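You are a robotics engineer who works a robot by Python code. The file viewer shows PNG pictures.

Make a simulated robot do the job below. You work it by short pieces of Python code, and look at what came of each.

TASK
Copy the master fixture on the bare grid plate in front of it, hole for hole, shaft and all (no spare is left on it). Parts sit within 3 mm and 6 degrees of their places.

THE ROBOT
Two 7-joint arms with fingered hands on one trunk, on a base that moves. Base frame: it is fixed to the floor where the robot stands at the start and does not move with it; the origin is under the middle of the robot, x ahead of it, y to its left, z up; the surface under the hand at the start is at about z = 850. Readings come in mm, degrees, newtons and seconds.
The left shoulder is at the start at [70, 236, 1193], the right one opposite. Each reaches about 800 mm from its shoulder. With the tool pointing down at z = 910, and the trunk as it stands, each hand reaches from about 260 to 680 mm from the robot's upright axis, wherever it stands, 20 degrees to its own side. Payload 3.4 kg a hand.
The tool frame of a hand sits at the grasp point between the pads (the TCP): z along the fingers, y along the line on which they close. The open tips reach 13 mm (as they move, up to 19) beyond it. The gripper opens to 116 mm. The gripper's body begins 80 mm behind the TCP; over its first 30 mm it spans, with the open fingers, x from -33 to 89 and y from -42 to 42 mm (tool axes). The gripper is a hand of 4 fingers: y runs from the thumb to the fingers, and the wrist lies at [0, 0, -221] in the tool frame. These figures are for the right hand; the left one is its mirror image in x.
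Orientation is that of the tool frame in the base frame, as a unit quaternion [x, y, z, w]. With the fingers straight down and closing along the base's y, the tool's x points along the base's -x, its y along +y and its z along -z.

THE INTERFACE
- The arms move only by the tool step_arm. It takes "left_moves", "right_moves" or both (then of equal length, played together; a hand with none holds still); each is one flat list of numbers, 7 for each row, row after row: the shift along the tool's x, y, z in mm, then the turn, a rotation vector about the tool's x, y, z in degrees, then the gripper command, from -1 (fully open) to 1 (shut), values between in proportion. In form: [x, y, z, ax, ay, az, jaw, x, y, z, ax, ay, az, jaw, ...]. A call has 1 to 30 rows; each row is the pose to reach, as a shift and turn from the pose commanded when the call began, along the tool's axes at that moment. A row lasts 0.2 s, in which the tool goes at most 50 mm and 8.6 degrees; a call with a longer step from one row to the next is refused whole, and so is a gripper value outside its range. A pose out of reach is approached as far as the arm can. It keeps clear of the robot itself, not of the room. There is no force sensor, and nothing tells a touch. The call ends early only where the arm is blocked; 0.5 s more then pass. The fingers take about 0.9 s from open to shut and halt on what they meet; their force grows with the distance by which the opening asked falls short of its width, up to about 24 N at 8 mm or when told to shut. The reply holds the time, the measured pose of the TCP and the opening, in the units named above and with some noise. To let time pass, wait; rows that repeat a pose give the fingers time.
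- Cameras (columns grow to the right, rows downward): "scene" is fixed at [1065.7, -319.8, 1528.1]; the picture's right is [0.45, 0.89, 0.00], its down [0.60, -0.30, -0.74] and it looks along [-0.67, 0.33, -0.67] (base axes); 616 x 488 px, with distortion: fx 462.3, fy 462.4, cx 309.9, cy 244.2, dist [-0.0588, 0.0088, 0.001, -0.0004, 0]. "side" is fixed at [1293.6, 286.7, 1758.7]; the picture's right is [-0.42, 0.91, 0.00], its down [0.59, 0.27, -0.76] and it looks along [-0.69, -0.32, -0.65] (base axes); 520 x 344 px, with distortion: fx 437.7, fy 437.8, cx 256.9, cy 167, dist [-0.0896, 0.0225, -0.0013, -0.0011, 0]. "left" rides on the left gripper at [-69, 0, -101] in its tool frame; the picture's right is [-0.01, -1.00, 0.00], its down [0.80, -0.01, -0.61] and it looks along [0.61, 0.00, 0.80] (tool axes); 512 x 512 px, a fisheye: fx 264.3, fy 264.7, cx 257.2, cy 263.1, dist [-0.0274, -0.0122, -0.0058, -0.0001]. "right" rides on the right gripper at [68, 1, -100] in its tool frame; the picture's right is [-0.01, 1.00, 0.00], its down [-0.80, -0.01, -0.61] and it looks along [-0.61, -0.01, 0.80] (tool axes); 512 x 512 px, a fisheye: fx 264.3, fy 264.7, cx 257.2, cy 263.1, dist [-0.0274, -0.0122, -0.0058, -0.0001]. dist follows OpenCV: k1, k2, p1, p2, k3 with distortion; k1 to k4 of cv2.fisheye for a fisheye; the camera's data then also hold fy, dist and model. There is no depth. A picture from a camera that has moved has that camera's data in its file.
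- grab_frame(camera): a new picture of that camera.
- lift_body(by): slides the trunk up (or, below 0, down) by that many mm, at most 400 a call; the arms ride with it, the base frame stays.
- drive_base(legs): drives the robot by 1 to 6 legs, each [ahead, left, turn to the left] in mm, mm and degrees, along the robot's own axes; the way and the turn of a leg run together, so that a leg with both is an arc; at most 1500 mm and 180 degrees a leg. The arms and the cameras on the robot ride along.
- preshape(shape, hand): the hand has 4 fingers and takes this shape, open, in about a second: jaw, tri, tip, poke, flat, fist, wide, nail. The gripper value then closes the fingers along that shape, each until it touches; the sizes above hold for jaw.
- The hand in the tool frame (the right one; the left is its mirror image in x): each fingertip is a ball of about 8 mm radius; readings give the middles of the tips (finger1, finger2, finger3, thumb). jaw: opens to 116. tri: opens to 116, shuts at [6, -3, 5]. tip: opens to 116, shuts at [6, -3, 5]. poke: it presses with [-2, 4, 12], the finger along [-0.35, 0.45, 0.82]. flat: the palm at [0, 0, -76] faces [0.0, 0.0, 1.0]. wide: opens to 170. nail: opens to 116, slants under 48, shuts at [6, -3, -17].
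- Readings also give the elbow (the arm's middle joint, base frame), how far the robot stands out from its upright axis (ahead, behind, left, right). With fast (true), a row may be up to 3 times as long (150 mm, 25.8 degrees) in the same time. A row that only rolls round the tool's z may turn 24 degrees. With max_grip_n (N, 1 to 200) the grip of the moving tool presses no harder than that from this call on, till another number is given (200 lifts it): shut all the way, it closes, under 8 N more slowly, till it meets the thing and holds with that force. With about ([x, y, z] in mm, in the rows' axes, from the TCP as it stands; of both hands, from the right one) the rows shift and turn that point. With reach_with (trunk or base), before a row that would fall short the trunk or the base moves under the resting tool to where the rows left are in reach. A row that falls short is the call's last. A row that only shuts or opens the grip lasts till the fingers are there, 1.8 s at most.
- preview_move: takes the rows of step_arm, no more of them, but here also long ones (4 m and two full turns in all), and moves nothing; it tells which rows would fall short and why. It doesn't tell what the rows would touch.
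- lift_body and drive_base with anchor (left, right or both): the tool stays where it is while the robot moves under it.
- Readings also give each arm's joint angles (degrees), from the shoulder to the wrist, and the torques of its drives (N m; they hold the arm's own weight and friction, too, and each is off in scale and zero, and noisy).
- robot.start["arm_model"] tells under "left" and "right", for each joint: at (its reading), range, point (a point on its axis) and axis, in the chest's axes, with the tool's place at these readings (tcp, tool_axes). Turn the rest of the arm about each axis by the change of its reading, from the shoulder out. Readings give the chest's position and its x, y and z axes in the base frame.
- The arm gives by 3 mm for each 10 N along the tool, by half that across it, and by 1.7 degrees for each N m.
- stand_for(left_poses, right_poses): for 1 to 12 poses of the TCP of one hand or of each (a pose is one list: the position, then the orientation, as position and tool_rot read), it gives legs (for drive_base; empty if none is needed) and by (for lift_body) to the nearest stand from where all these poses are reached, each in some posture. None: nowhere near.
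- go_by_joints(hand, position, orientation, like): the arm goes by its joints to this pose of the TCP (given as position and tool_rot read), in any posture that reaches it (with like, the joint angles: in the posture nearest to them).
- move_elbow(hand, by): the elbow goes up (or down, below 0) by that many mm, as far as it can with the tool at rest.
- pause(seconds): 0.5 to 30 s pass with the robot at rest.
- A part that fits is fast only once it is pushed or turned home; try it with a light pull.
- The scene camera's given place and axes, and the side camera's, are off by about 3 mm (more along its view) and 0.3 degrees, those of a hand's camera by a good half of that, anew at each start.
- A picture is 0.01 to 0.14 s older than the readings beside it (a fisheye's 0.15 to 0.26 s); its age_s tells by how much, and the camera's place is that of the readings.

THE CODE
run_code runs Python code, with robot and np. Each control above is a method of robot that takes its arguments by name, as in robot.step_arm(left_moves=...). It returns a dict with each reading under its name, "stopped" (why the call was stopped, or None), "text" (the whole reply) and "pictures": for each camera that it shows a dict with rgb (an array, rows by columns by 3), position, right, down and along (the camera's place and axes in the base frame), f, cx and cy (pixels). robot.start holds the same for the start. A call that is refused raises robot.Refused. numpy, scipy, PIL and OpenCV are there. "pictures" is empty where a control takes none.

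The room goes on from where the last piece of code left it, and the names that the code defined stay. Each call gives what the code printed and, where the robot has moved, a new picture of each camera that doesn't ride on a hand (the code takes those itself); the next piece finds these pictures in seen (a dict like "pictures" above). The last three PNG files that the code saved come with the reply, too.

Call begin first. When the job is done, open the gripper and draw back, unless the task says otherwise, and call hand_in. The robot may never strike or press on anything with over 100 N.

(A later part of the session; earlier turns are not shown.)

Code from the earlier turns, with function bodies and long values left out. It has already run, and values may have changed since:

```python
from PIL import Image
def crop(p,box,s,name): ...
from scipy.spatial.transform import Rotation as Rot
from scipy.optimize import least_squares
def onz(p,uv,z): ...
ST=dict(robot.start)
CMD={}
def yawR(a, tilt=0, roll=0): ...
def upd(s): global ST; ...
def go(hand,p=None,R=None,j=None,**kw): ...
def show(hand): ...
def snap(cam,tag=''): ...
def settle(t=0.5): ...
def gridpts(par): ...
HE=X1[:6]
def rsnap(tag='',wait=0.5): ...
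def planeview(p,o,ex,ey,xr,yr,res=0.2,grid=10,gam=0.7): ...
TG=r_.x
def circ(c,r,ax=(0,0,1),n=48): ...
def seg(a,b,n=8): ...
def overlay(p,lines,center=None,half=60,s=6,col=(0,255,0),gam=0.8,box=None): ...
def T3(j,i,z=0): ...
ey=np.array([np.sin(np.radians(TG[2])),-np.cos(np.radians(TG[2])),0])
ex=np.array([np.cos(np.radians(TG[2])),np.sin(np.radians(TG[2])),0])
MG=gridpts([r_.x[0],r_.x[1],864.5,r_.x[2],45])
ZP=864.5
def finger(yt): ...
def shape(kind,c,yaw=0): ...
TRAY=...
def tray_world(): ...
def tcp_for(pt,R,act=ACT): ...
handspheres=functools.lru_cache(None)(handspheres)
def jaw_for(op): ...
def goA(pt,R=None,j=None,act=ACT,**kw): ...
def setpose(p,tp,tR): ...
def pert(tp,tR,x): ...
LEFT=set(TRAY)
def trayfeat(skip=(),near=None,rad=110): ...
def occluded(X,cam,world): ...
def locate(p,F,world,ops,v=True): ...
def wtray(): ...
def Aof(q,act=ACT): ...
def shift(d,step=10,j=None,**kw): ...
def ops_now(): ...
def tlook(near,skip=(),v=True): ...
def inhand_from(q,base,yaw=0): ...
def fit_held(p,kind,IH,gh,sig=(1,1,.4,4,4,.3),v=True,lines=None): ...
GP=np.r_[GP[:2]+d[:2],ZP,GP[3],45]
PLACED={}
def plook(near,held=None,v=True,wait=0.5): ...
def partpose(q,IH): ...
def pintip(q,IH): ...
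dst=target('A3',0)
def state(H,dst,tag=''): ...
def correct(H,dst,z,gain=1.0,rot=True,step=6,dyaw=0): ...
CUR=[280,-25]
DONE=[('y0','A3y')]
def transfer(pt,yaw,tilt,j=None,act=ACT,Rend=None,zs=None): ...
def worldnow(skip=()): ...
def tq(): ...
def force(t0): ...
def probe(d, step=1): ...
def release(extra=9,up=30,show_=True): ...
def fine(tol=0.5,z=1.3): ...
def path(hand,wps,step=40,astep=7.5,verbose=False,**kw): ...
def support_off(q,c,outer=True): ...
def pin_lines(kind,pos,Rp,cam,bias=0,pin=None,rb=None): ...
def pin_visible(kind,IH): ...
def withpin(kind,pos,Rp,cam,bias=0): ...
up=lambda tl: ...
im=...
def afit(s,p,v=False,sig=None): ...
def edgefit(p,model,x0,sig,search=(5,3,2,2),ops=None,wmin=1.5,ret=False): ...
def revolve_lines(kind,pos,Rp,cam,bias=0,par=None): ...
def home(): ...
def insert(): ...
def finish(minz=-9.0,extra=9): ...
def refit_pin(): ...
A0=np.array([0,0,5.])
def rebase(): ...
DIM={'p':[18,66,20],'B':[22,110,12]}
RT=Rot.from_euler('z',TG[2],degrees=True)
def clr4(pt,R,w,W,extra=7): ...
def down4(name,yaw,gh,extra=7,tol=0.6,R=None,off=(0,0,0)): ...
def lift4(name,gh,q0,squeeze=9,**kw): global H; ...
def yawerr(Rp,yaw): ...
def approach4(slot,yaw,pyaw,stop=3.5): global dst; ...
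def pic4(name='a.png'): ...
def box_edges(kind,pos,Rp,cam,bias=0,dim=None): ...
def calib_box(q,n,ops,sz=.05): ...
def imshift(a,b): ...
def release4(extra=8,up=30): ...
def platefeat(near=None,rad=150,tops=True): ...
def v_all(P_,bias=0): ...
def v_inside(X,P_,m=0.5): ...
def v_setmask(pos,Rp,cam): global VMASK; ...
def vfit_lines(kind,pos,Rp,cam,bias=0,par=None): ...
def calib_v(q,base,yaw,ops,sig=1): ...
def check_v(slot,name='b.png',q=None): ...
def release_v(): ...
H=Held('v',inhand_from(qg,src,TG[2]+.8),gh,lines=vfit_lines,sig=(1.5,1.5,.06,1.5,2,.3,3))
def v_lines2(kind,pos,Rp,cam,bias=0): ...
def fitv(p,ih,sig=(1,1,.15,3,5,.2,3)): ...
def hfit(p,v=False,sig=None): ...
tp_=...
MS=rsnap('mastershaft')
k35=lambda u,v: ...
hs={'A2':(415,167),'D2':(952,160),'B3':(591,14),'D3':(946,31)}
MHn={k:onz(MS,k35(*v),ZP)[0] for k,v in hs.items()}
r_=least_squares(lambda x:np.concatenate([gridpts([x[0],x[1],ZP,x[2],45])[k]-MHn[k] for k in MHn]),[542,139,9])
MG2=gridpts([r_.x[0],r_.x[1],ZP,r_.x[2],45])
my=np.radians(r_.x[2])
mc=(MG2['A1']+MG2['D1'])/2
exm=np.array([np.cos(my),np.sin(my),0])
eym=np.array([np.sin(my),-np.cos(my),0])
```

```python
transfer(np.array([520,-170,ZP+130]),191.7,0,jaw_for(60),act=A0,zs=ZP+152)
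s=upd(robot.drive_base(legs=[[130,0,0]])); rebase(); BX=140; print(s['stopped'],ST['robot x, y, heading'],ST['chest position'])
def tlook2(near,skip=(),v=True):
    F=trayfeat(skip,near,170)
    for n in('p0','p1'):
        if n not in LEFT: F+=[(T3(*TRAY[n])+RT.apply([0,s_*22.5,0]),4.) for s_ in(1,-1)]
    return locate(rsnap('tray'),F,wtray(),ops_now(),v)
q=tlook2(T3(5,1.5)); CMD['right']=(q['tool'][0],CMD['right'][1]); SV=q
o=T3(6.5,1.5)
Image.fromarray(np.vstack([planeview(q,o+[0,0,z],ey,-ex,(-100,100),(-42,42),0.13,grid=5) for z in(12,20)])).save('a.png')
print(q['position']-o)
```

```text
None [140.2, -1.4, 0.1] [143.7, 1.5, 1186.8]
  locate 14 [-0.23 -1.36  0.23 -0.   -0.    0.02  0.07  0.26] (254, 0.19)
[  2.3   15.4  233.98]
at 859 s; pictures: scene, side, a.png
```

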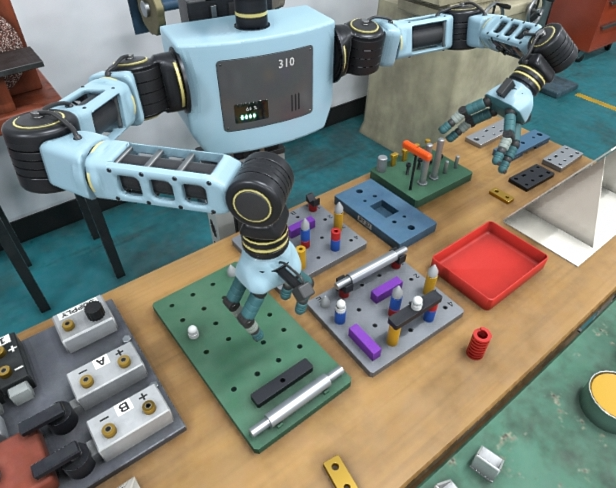

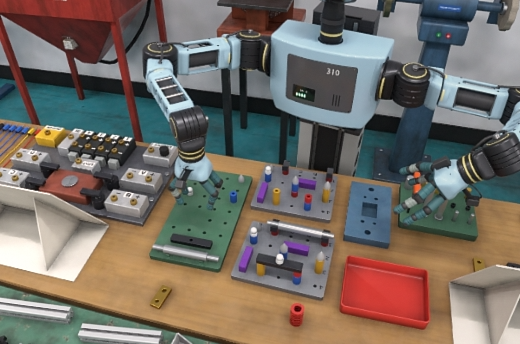

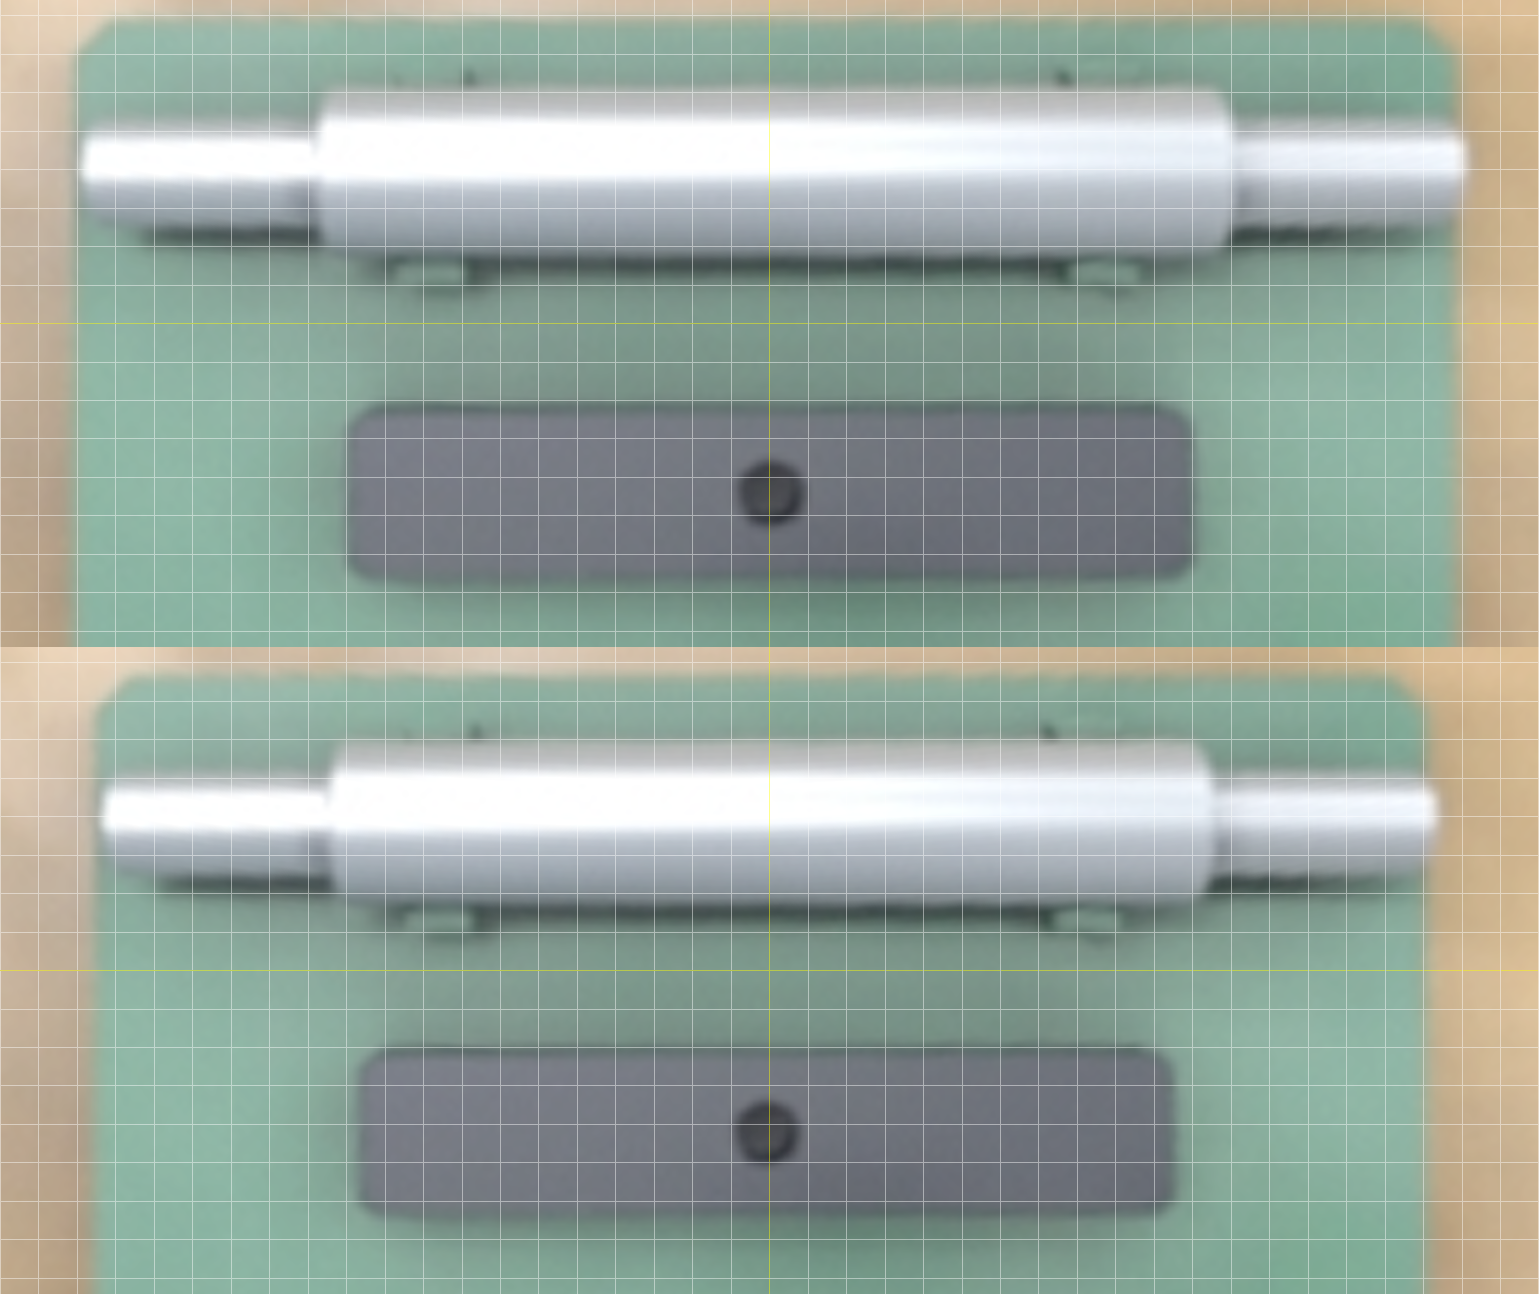

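```python
import inspect
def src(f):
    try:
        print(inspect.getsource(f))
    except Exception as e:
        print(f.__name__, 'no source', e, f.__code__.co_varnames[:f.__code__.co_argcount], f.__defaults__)
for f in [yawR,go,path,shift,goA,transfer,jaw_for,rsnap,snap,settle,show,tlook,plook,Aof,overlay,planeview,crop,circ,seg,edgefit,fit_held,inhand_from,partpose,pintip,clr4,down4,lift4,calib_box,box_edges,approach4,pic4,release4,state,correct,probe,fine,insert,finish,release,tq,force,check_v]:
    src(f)
```

```text
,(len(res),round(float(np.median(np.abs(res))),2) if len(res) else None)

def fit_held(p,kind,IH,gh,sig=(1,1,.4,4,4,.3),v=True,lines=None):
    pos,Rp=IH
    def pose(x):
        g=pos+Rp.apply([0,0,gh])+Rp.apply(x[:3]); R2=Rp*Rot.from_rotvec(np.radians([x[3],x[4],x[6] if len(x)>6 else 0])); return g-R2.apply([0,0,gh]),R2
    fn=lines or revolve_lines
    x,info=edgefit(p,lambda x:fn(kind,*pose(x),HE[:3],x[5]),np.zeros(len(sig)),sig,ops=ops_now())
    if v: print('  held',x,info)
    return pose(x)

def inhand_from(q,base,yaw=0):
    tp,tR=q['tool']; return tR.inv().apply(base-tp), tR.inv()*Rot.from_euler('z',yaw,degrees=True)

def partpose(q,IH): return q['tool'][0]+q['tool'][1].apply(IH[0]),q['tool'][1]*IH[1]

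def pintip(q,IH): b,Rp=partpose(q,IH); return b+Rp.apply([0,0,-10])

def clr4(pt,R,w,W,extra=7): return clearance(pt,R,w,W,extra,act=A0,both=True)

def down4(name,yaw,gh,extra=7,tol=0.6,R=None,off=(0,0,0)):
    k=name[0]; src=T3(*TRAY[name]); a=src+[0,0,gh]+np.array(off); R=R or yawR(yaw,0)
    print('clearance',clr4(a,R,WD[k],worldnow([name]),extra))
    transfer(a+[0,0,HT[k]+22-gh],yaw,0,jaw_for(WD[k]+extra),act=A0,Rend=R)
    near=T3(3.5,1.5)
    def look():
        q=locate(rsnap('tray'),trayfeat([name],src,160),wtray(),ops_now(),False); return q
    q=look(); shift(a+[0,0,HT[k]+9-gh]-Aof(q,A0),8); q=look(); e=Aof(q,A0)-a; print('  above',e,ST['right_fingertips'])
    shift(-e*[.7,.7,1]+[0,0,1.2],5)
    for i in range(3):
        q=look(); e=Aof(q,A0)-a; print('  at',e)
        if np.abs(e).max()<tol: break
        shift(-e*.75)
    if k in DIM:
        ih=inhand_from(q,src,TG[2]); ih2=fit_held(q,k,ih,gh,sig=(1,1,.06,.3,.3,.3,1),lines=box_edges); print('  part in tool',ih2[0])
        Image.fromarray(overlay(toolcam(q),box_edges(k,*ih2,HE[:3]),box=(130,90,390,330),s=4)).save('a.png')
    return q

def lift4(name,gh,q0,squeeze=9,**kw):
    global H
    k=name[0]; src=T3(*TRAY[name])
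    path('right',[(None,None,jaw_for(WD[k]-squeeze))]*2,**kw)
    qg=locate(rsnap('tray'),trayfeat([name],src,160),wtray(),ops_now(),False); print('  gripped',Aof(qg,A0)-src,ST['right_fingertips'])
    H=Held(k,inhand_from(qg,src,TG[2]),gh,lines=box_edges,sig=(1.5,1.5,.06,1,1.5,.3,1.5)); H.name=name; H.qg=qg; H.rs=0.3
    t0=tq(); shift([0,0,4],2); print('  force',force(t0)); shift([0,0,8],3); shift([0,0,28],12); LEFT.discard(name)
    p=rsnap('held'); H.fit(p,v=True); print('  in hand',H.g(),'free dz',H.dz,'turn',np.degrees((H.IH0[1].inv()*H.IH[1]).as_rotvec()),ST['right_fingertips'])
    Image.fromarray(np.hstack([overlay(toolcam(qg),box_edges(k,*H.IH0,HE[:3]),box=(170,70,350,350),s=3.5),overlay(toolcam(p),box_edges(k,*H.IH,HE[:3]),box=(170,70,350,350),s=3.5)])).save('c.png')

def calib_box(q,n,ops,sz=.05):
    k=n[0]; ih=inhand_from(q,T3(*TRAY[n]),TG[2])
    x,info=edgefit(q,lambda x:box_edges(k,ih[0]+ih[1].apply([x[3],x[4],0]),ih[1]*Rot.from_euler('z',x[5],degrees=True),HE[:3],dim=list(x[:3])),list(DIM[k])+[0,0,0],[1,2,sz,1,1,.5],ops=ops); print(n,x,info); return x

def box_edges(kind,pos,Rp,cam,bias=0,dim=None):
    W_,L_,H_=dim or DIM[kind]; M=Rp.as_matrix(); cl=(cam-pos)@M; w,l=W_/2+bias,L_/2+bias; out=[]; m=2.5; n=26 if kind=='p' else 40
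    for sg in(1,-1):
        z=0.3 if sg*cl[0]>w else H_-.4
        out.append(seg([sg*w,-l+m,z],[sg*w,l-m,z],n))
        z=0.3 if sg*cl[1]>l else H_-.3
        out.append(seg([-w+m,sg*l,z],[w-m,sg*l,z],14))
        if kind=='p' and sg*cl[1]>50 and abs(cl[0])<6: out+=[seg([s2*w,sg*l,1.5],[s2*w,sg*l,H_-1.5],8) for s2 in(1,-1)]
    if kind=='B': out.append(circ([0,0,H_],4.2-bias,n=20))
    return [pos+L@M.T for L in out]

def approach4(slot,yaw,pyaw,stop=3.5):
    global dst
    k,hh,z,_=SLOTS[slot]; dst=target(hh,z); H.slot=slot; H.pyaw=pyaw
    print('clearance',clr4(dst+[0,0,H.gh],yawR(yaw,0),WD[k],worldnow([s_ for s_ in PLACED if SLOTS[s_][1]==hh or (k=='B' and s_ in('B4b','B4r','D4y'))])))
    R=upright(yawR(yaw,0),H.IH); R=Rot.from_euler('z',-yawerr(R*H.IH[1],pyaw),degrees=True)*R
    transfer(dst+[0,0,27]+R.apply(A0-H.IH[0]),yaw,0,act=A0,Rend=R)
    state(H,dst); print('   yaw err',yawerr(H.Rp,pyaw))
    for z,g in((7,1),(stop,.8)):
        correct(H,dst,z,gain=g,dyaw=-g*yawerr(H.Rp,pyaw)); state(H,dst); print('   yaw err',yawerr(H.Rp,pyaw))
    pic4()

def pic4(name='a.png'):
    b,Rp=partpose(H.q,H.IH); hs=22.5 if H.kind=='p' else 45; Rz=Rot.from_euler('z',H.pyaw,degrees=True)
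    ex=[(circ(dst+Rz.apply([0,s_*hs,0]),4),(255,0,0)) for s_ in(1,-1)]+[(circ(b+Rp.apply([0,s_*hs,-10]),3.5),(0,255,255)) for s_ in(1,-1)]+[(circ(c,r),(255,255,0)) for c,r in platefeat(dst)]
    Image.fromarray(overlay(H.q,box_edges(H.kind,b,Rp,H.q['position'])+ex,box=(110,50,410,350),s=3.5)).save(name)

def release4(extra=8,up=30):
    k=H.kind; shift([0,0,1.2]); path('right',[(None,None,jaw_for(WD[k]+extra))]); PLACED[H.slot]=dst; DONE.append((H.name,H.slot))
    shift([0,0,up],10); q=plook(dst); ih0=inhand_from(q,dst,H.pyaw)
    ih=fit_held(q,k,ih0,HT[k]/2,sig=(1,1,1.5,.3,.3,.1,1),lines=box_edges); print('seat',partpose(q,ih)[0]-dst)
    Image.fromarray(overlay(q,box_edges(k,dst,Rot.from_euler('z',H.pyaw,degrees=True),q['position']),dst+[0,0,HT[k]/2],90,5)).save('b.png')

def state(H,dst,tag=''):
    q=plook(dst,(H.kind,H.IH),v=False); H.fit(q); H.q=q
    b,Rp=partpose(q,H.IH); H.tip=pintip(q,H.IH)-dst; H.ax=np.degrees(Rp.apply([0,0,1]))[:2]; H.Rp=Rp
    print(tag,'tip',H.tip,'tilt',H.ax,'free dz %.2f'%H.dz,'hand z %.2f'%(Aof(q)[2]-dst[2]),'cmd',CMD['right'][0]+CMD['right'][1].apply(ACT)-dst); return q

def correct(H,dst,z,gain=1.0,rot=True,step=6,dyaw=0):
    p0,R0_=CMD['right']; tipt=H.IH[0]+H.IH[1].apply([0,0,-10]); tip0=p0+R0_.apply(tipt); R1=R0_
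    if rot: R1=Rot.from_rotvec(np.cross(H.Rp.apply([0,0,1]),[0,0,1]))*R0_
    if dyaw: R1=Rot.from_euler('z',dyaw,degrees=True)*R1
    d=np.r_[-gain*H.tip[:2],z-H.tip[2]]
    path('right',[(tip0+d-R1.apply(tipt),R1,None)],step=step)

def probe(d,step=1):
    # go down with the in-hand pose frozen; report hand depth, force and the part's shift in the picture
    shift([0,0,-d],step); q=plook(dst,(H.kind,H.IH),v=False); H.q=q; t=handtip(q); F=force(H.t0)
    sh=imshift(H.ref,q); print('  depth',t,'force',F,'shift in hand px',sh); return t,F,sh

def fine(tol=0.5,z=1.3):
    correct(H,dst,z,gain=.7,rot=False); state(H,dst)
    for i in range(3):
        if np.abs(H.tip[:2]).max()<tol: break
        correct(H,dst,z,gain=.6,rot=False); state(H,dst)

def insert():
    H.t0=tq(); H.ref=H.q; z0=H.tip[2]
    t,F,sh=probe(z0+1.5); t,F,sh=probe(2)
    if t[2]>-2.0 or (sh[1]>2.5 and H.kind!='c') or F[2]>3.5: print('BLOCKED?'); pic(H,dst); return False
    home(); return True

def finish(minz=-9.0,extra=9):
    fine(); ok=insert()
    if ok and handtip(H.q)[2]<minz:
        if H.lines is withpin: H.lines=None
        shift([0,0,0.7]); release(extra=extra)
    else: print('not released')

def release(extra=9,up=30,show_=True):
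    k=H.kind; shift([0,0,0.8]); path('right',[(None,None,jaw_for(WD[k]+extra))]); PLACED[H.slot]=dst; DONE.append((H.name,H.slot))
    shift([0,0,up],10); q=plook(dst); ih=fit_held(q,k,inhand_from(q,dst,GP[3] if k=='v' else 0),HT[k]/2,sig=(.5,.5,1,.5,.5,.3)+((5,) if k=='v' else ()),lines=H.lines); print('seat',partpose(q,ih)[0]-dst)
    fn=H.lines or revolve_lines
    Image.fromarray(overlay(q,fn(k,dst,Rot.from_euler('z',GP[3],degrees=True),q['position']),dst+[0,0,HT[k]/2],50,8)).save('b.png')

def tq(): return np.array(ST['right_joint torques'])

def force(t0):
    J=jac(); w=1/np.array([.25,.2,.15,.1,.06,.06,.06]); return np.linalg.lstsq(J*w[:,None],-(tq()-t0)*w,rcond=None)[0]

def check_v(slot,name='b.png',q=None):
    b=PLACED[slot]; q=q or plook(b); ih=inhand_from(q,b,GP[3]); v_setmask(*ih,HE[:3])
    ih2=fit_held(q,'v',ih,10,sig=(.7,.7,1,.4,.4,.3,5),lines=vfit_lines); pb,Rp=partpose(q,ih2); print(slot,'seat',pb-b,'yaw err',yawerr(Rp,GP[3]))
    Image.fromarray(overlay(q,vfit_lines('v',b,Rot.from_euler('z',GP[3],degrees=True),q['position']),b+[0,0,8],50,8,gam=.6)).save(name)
at 859 s; pictures: none, as the robot has not moved
```

```python
q=tlook(T3(6.5,1.5))
Image.fromarray(q['rgb']).resize((1024,1024),Image.BICUBIC).save('a.png')
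ps=snap('scene'); Image.fromarray(ps['rgb']).resize((1232,976),Image.BICUBIC).save('b.png')
print(ex,ey,T3(7,1.5),T3(6,1.5),q['position'])
im=planeview(q,T3(6.5,1.5,11),ey,ex,(-110,110),(-50,60),res=0.2,grid=10); Image.fromarray(im).save('c.png')
```

```text
Traceback (most recent call last):
  File "code118", line 1, in <module>
    q=tlook(T3(6.5,1.5))
  File "code34", line 7, in tlook
    p=rsnap('tray'); return locate(p,trayfeat(skip,near),wtray(),ops_now(),v)
                            ~~~~~~^^^^^^^^^^^^^^^^^^^^^^^^^^^^^^^^^^^^^^^^^^^
  File "code33", line 50, in locate
    x,info=edgefit(p,model,np.zeros(8),[1.5,1.5,1.5,.07,.07,.07,.3,.3],ops=ops)
           ~~~~~~~^^^^^^^^^^^^^^^^^^^^^^^^^^^^^^^^^^^^^^^^^^^^^^^^^^^^^^^^^^^^^
  File "code61", line 5, in edgefit
    Ls=model(x); P_=np.vstack(Ls); uv=proj(q,P_); tg=np.vstack([np.gradient(proj(q,L),axis=0) for L in Ls]); tg/=np.linalg.norm(tg,axis=1)[:,None]+1e-9
                    ~~~~~~~~~^^^^
ValueError: need at least one array to concatenate
at 860 s; pictures: scene, side
```

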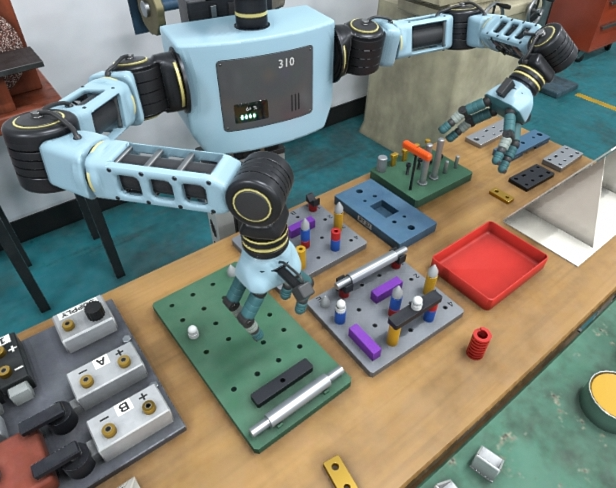

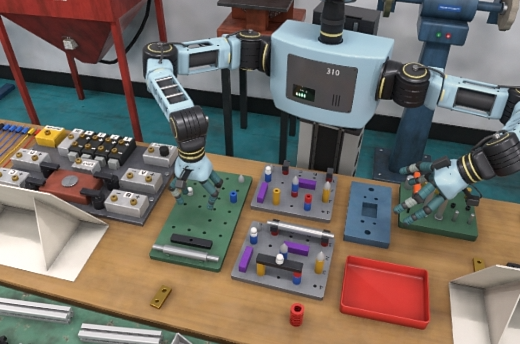

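```python
def tl2(near,skip=(),rad=200,v=True):
    return locate(rsnap('tray'),trayfeat(skip,near,rad),wtray(),ops_now(),v)
q=tl2(T3(6.5,1.5))
print(TRAY)
Image.fromarray(q['rgb']).resize((1024,1024),Image.BICUBIC).save('a.png')
print(ex,ey,T3(7,1.5),T3(6,1.5),q['position'])
im=planeview(q,T3(6.5,1.5,11),ey,ex,(-110,110),(-50,60),res=0.2,grid=10); Image.fromarray(im).save('c.png')
```

```text
locate 8 [ 0.73 -1.3  -0.31 -0.   -0.01  0.02  0.    0.18] (136, 0.14)
{'c0': (0, 0), 'c1': (0, 1), 'c2': (0, 2), 'w0': (0, 3), 'r0': (1, 0), 'r1': (1, 1), 'r2': (1, 2), 'r3': (1, 3), 'b0': (2, 0), 'b1': (2, 1), 'b2': (2, 2), 'w1': (2, 3), 'v0': (3, 0), 'v1': (3, 1), 'y0': (3, 2), 'y1': (3, 3), 'c3': (4, 0), 'b3': (4, 1), 'p0': (5.045, 0.5), 'p1': (5.045, 2.5), 'B0': (6.015, 1.5), 'S0': (7, 1.5)}
[0.98 0.2  0.  ] [ 0.2  -0.98  0.  ] [ 735.29 -167.61  864.3 ] [ 692.2  -176.53  864.3 ] [ 716.6  -156.6  1097.94]
at 860 s; pictures: scene, side, a.png, c.png
```

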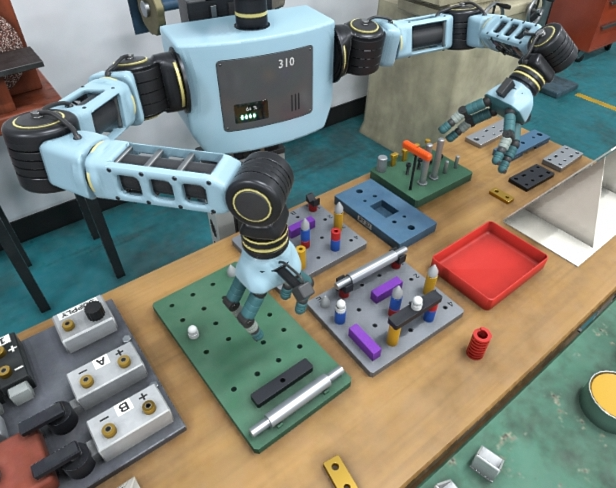

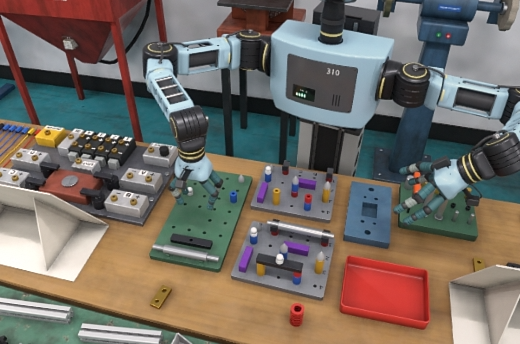

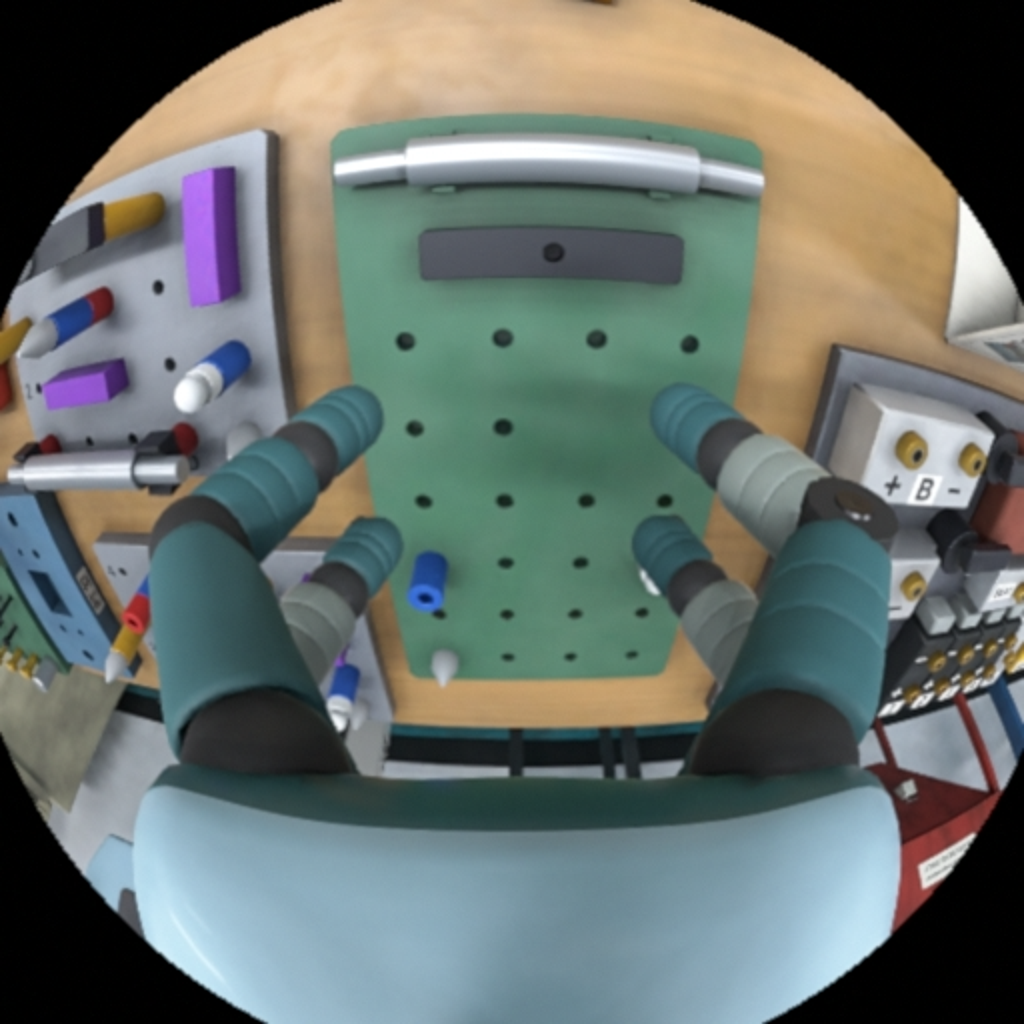

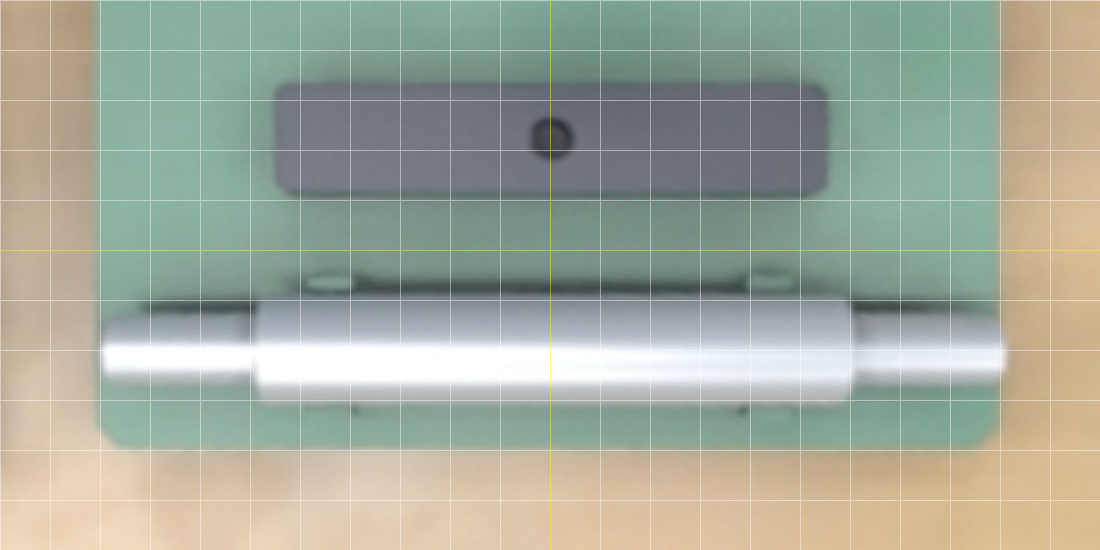

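```python
DIM['S']=[22,113,174,14,11]
def shaft_lines(kind,pos,Rp,cam,bias=0,dim=None):
    D,Lt,L,d,az=dim or DIM['S']; M=Rp.as_matrix(); cl=(cam-pos)@M; out=[]
    ph=np.arctan2(cl[2]-az,cl[0]); dist=np.hypot(cl[2]-az,cl[0])
    def P(a,r,y): return np.c_[r*np.cos(a)+0*y,y+0*a,az+r*np.sin(a)+0*y]
    for sg in(1,-1):
        r=D/2+bias; out.append(P(ph+sg*np.arccos(r/dist),r,np.linspace(-Lt/2+3,Lt/2-3,44)))
        r=d/2+bias
        for s2 in(1,-1): out.append(P(ph+sg*np.arccos(r/dist),r,s2*np.linspace(Lt/2+5,L/2-3,10)))
        # outer rims: the far rim shows its top, a rim that faces the camera its foot as well
        if sg*cl[1]<L/2: out.append(P(ph+np.linspace(-1.2,1.2,12),d/2-.3,np.full(12,sg*(L/2+bias))))
        out.append(P(ph+np.linspace(-1.2,1.2,16),D/2-.3,np.full(16,sg*(Lt/2+bias))))
    return [pos+X@M.T for X in out]
_tf=trayfeat
PH=[T3(5.045,i)+s*22.5*np.array(ey) for i in(.5,2.5) for s in(1,-1)]
def tl2(near,skip=(),rad=200,v=True,extra=()):
    return locate(rsnap('tray'),trayfeat(skip,near,rad)+[(c,4.) for c in PH]+list(extra),wtray(),ops_now(),v)
q1=q
Image.fromarray(overlay(q1,[circ(c,4) for c in PH]+shaft_lines('S',T3(6.95,1.507),Rot.from_euler('z',TG[2],degrees=True),q1['position'])+box_edges('B',T3(6.0,1.5),Rot.from_euler('z',TG[2],degrees=True),q1['position']),box=(150,40,400,200),s=5)).save('a.png')
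TRAY['S0']=(6.95,1.507); 
srcS=T3(*TRAY['S0'])
transfer(srcS+[0,0,75],101.7,0,jaw_for(34),act=A0)
q2=tl2(srcS); show('right')
Image.fromarray(overlay(q2,[circ(c,4) for c in PH]+shaft_lines('S',srcS,Rot.from_euler('z',TG[2],degrees=True),q2['position'])+box_edges('B',T3(6.0,1.5),Rot.from_euler('z',TG[2],degrees=True),q2['position']),box=(20,20,420,380),s=3)).save('b.png')
```

```text
locate 10 [-0.39 -0.6  -0.16 -0.01 -0.01 -0.02  0.    0.33] (102, 0.12)
right pos [ 733.6 -168.3  942.7] err [ 0.4   0.06 -1.6 ] rot err [-0.02  0.16  0.16] open 34.0 q [93.1, 24.7, -100.4, 61.4, -83.2, 83.3, 24.4]
at 865 s; pictures: scene, side, a.png, b.png
```

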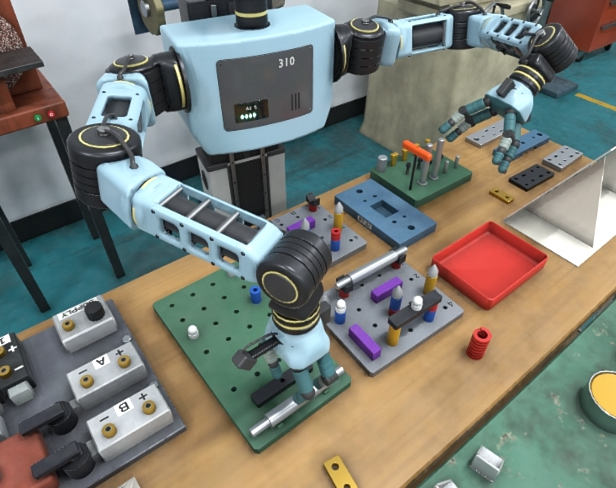

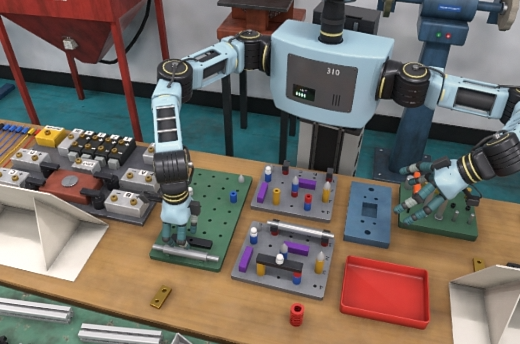

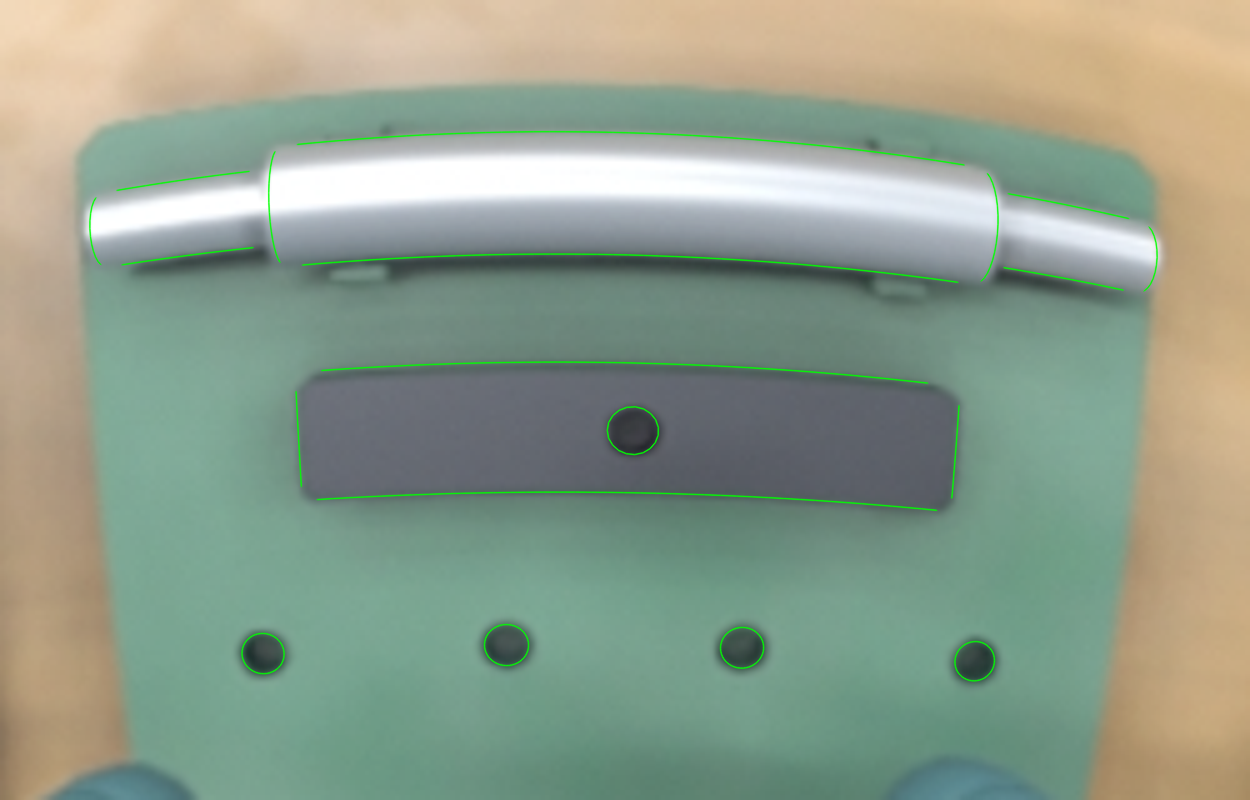

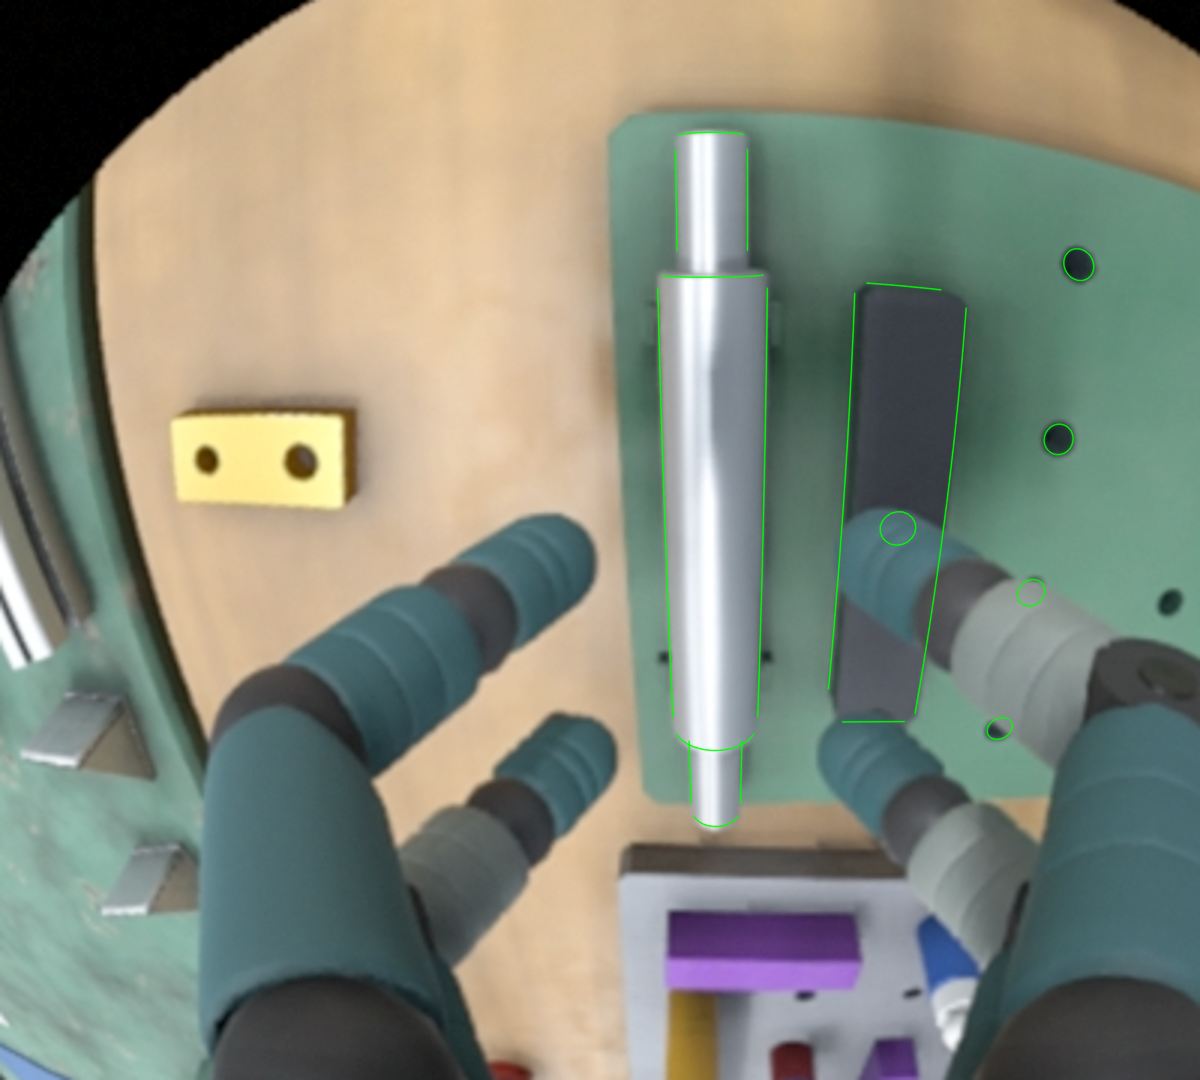

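```python
RZ=Rot.from_euler('z',TG[2],degrees=True)
q1=locate(q1,trayfeat((),T3(6.5,1.5),200)+[(c,4.) for c in PH],wtray(),(60,60))
for q_,op in((q1,(60,60)),(q2,ops_now())):
    ih=inhand_from(q_,srcS,TG[2])
    x,info=edgefit(q_,lambda x:shaft_lines('S',ih[0]+ih[1].apply([x[5],x[6],0]),ih[1]*Rot.from_euler('z',x[7],degrees=True),HE[:3],dim=list(x[:5])),list(DIM['S'])+[0,0,0],[.5,2,2,.5,.05,1,1,.5],ops=op); print('S',x,info)
    calib_box(q_,'B0',op)
for ext in(3,4,5,6):
    for off in(0,0.5,1,1.5):
        print(ext,off,clr4(srcS+[0,0,10.5]+off*np.array(ex),yawR(101.7,0),22,worldnow(['S0']),ext),end=' | ')
    print()
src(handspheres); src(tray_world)
```

```text
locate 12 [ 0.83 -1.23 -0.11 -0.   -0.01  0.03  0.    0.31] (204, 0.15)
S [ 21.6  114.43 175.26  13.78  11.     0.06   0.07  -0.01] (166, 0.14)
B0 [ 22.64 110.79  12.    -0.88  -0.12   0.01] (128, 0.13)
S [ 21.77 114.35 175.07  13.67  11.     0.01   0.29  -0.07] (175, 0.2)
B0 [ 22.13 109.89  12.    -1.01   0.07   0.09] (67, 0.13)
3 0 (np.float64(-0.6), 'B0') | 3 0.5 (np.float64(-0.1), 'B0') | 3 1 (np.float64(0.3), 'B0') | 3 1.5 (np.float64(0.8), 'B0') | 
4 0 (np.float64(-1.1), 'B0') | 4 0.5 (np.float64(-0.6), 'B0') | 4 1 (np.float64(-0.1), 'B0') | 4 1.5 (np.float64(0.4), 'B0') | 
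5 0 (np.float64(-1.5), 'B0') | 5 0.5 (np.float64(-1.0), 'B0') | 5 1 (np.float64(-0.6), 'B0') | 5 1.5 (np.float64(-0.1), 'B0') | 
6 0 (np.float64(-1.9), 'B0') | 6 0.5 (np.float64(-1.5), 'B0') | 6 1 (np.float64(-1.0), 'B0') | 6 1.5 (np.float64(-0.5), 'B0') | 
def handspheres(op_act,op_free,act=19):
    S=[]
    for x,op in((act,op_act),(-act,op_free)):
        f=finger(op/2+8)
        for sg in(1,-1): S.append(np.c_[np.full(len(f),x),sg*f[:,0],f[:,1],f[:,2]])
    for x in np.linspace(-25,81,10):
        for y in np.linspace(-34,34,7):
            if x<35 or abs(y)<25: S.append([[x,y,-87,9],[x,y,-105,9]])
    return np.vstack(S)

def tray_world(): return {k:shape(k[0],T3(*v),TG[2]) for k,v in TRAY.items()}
at 865 s; pictures: none, as the robot has not moved
```

```python
DIM['S']=[21.7,114.4,175.1,13.7,11]; DIM['B']=[22.3,110.3,12]; TRAY['B0']=(5.994,1.5); TRAY['S0']=(6.951,1.505); srcS=T3(*TRAY['S0'])
print(finger(21)); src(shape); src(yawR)
EX=np.array(ex); EY=np.array(ey)
for roll in(0,3,5,7):
    R=Rot.from_rotvec(np.radians(roll)*np.cross([0,0,1],EX))*yawR(101.7,0)
    for gh in(10.5,11,11.5):
        tips=[tcp_for(srcS+[0,0,gh],R,A0)+R.apply([19,s*21,5])-srcS for s in(1,-1)]
        print(roll,gh,[(round(float(t@EX),1),round(float(t[2]),1)) for t in tips],[clr4(srcS+[0,0,gh]+.3*EX,R,22,{'B0':worldnow()['B0']},e)[0] for e in(3,4,5,6)])
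```

```text
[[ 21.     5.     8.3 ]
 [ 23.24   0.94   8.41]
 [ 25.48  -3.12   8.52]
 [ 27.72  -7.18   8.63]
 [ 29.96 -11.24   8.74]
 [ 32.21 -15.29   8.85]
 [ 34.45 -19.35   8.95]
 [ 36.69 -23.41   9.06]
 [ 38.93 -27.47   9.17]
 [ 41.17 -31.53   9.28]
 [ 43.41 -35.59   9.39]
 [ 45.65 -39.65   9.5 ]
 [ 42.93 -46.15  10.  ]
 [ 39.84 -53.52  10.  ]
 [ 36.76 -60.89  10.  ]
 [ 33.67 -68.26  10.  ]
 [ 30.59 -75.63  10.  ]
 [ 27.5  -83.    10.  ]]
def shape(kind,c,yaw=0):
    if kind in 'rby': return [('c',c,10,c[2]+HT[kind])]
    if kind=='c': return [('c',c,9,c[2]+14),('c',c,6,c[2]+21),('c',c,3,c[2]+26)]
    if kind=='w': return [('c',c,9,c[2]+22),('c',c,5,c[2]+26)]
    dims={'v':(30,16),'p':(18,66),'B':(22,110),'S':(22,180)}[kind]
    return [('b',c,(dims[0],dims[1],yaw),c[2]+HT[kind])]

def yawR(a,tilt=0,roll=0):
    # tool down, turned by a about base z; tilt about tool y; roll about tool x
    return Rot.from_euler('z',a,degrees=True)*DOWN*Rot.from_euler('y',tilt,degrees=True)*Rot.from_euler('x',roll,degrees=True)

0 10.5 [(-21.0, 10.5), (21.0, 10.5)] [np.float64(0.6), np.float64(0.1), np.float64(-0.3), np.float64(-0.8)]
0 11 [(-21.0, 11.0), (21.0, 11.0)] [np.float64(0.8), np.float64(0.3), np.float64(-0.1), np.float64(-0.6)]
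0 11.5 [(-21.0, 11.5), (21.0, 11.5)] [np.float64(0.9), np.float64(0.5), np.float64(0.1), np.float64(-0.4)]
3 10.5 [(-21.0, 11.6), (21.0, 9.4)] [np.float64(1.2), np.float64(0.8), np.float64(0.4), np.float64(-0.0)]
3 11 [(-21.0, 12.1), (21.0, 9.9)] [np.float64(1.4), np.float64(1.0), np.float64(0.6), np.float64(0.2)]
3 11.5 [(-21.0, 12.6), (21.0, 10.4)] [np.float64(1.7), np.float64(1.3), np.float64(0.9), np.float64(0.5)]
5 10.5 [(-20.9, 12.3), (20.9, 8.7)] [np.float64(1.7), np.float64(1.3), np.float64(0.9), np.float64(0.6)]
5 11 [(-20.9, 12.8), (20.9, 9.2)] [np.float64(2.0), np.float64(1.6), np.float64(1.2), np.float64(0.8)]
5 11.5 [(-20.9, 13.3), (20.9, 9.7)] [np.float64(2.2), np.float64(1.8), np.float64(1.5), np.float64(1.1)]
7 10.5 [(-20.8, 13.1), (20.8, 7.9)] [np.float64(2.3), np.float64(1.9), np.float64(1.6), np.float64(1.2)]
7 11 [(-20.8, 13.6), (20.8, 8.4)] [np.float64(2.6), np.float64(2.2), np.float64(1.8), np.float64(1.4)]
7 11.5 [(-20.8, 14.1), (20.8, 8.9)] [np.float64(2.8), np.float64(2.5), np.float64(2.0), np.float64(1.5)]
at 865 s; pictures: none, as the robot has not moved
```

```python
def locate2(p,F,world,ops,extra,v=True):
    tp,tR=p['meas']; F=[f for f in F if not occluded(f[0],p['position'],world)]
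    C=[circ(c,1,n=33 if r>5 else 17)-c for c,r in F]; E=extra(p['position'])
    def model(x):
        a,b=pert(tp,tR,x); Mi=b.as_matrix()
        return [(c+u*(r+(x[6] if r>5 else x[7]))-a)@Mi for (c,r),u in zip(F,C)]+[(L-a)@Mi for L in E]
    x,info=edgefit(p,model,np.zeros(8),[1.5,1.5,1.5,.07,.07,.07,.3,.3],ops=ops)
    a,b=pert(tp,tR,x)
    if v: print('  locate',len(F),x,info)
    return setpose(p,a,b)
def slook(shaft=True,bridge=True,v=True):
    def ext(cam): return (shaft_lines('S',srcS,RZ,cam) if shaft else [])+(box_edges('B',T3(*TRAY['B0']),RZ,cam) if bridge else [])
    return locate2(rsnap('tray'),trayfeat((),srcS,200)+[(c,4.) for c in PH],wtray(),ops_now(),ext,v)
def trf(e): return np.array([e@EX,e@EY,e[2]])
RS=Rot.from_rotvec(np.radians(3)*np.cross([0,0,1],EX))*yawR(101.7,0)
aS=srcS+[0,0,11.2]+0.3*EX
goA(aS+[0,0,30],RS,jaw_for(27),act=A0,step=15)
q=slook(); e=Aof(q,A0)-aS; print('above',trf(e),ST['right_fingertips'],np.degrees((q['tool'][1]*RS.inv()).as_rotvec()))
shift(-e*[.8,.8,1]+[0,0,18],6)
q=slook(); e=Aof(q,A0)-aS; print('above',trf(e),ST['right_fingertips'])
Image.fromarray(overlay(q,[circ(c,4) for c in PH]+shaft_lines('S',srcS,RZ,q['position'])+box_edges('B',T3(*TRAY['B0']),RZ,q['position']),box=(110,10,480,380),s=3)).save('b.png')
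```

```text
locate 10 [ 0.27 -0.4   0.54  0.01  0.09  0.1   0.    0.32] (343, 0.23)
above [ 0.45 -0.15 28.54] [[19.6, 21.9, 5.9], [-18.6, 21.2, 5.7], [-19.0, -22.0, 3.3], [18.6, -21.2, 6.1]] [-0.24 -0.08  0.1 ]
  locate 10 [-0.46 -1.13 -0.59 -0.02  0.08  0.03  0.    0.34] (324, 0.23)
above [ 0.36  1.09 18.42] [[19.6, 21.9, 5.9], [-18.6, 21.2, 5.7], [-19.0, -22.0, 3.3], [18.6, -21.2, 6.1]]
at 867 s; pictures: scene, side, b.png
```

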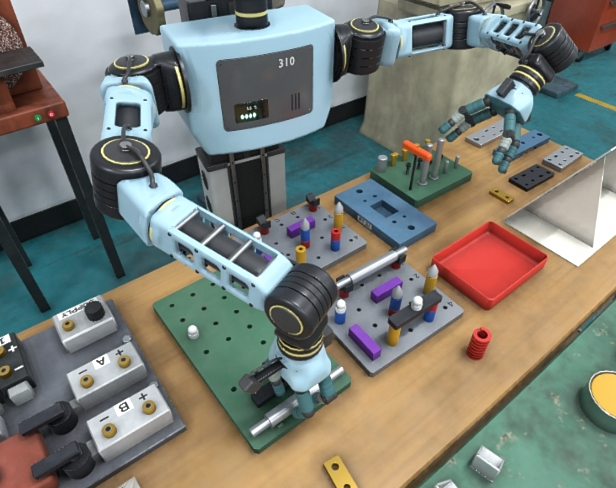

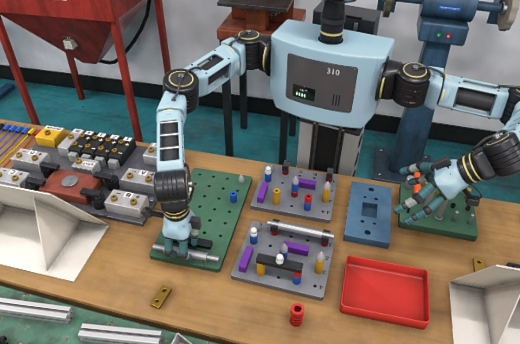

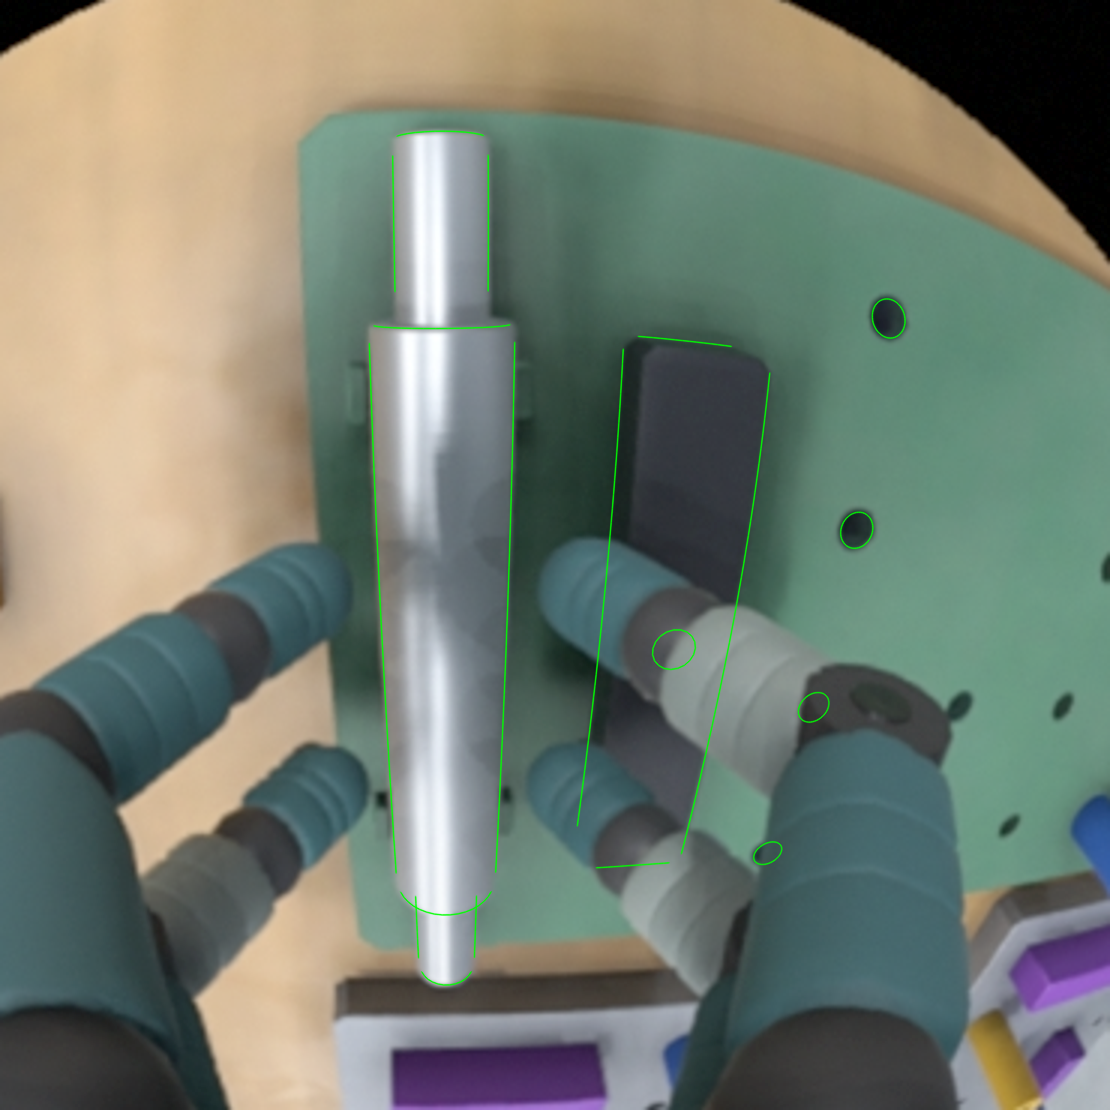

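```python
t0=tq()
shift(-e*[.7,.7,1]+[0,0,6],4)
q=slook(); e=Aof(q,A0)-aS; print('above',trf(e),force(t0))
shift(-e*[.7,.7,1]+[0,0,.6],3)
for i in range(3):
    q=slook(); e=Aof(q,A0)-aS; print('at',trf(e),force(t0),ST['right_fingertips'])
    if np.abs(e).max()<.6: break
    shift(-e*.7)
Image.fromarray(overlay(q,[circ(c,4) for c in PH]+shaft_lines('S',srcS,RZ,q['position'])+box_edges('B',T3(*TRAY['B0']),RZ,q['position']),box=(110,10,480,380),s=3)).save('b.png')
```

```text
locate 10 [ 0.82 -0.66 -0.65 -0.04  0.07  0.07  0.    0.35] (317, 0.26)
above [-1.01 -0.79  6.46] [ 0.05 -0.01  0.48]
  locate 10 [ 0.32  0.3   0.61 -0.    0.07  0.1   0.    0.37] (316, 0.29)
at [ 0.07  0.4  -0.48] [ 0.2  -0.06  0.84] [[19.6, 21.9, 5.9], [-18.6, 21.2, 5.7], [-19.0, -22.0, 3.3], [18.6, -21.2, 6.1]]
at 871 s; pictures: scene, side, b.png
```

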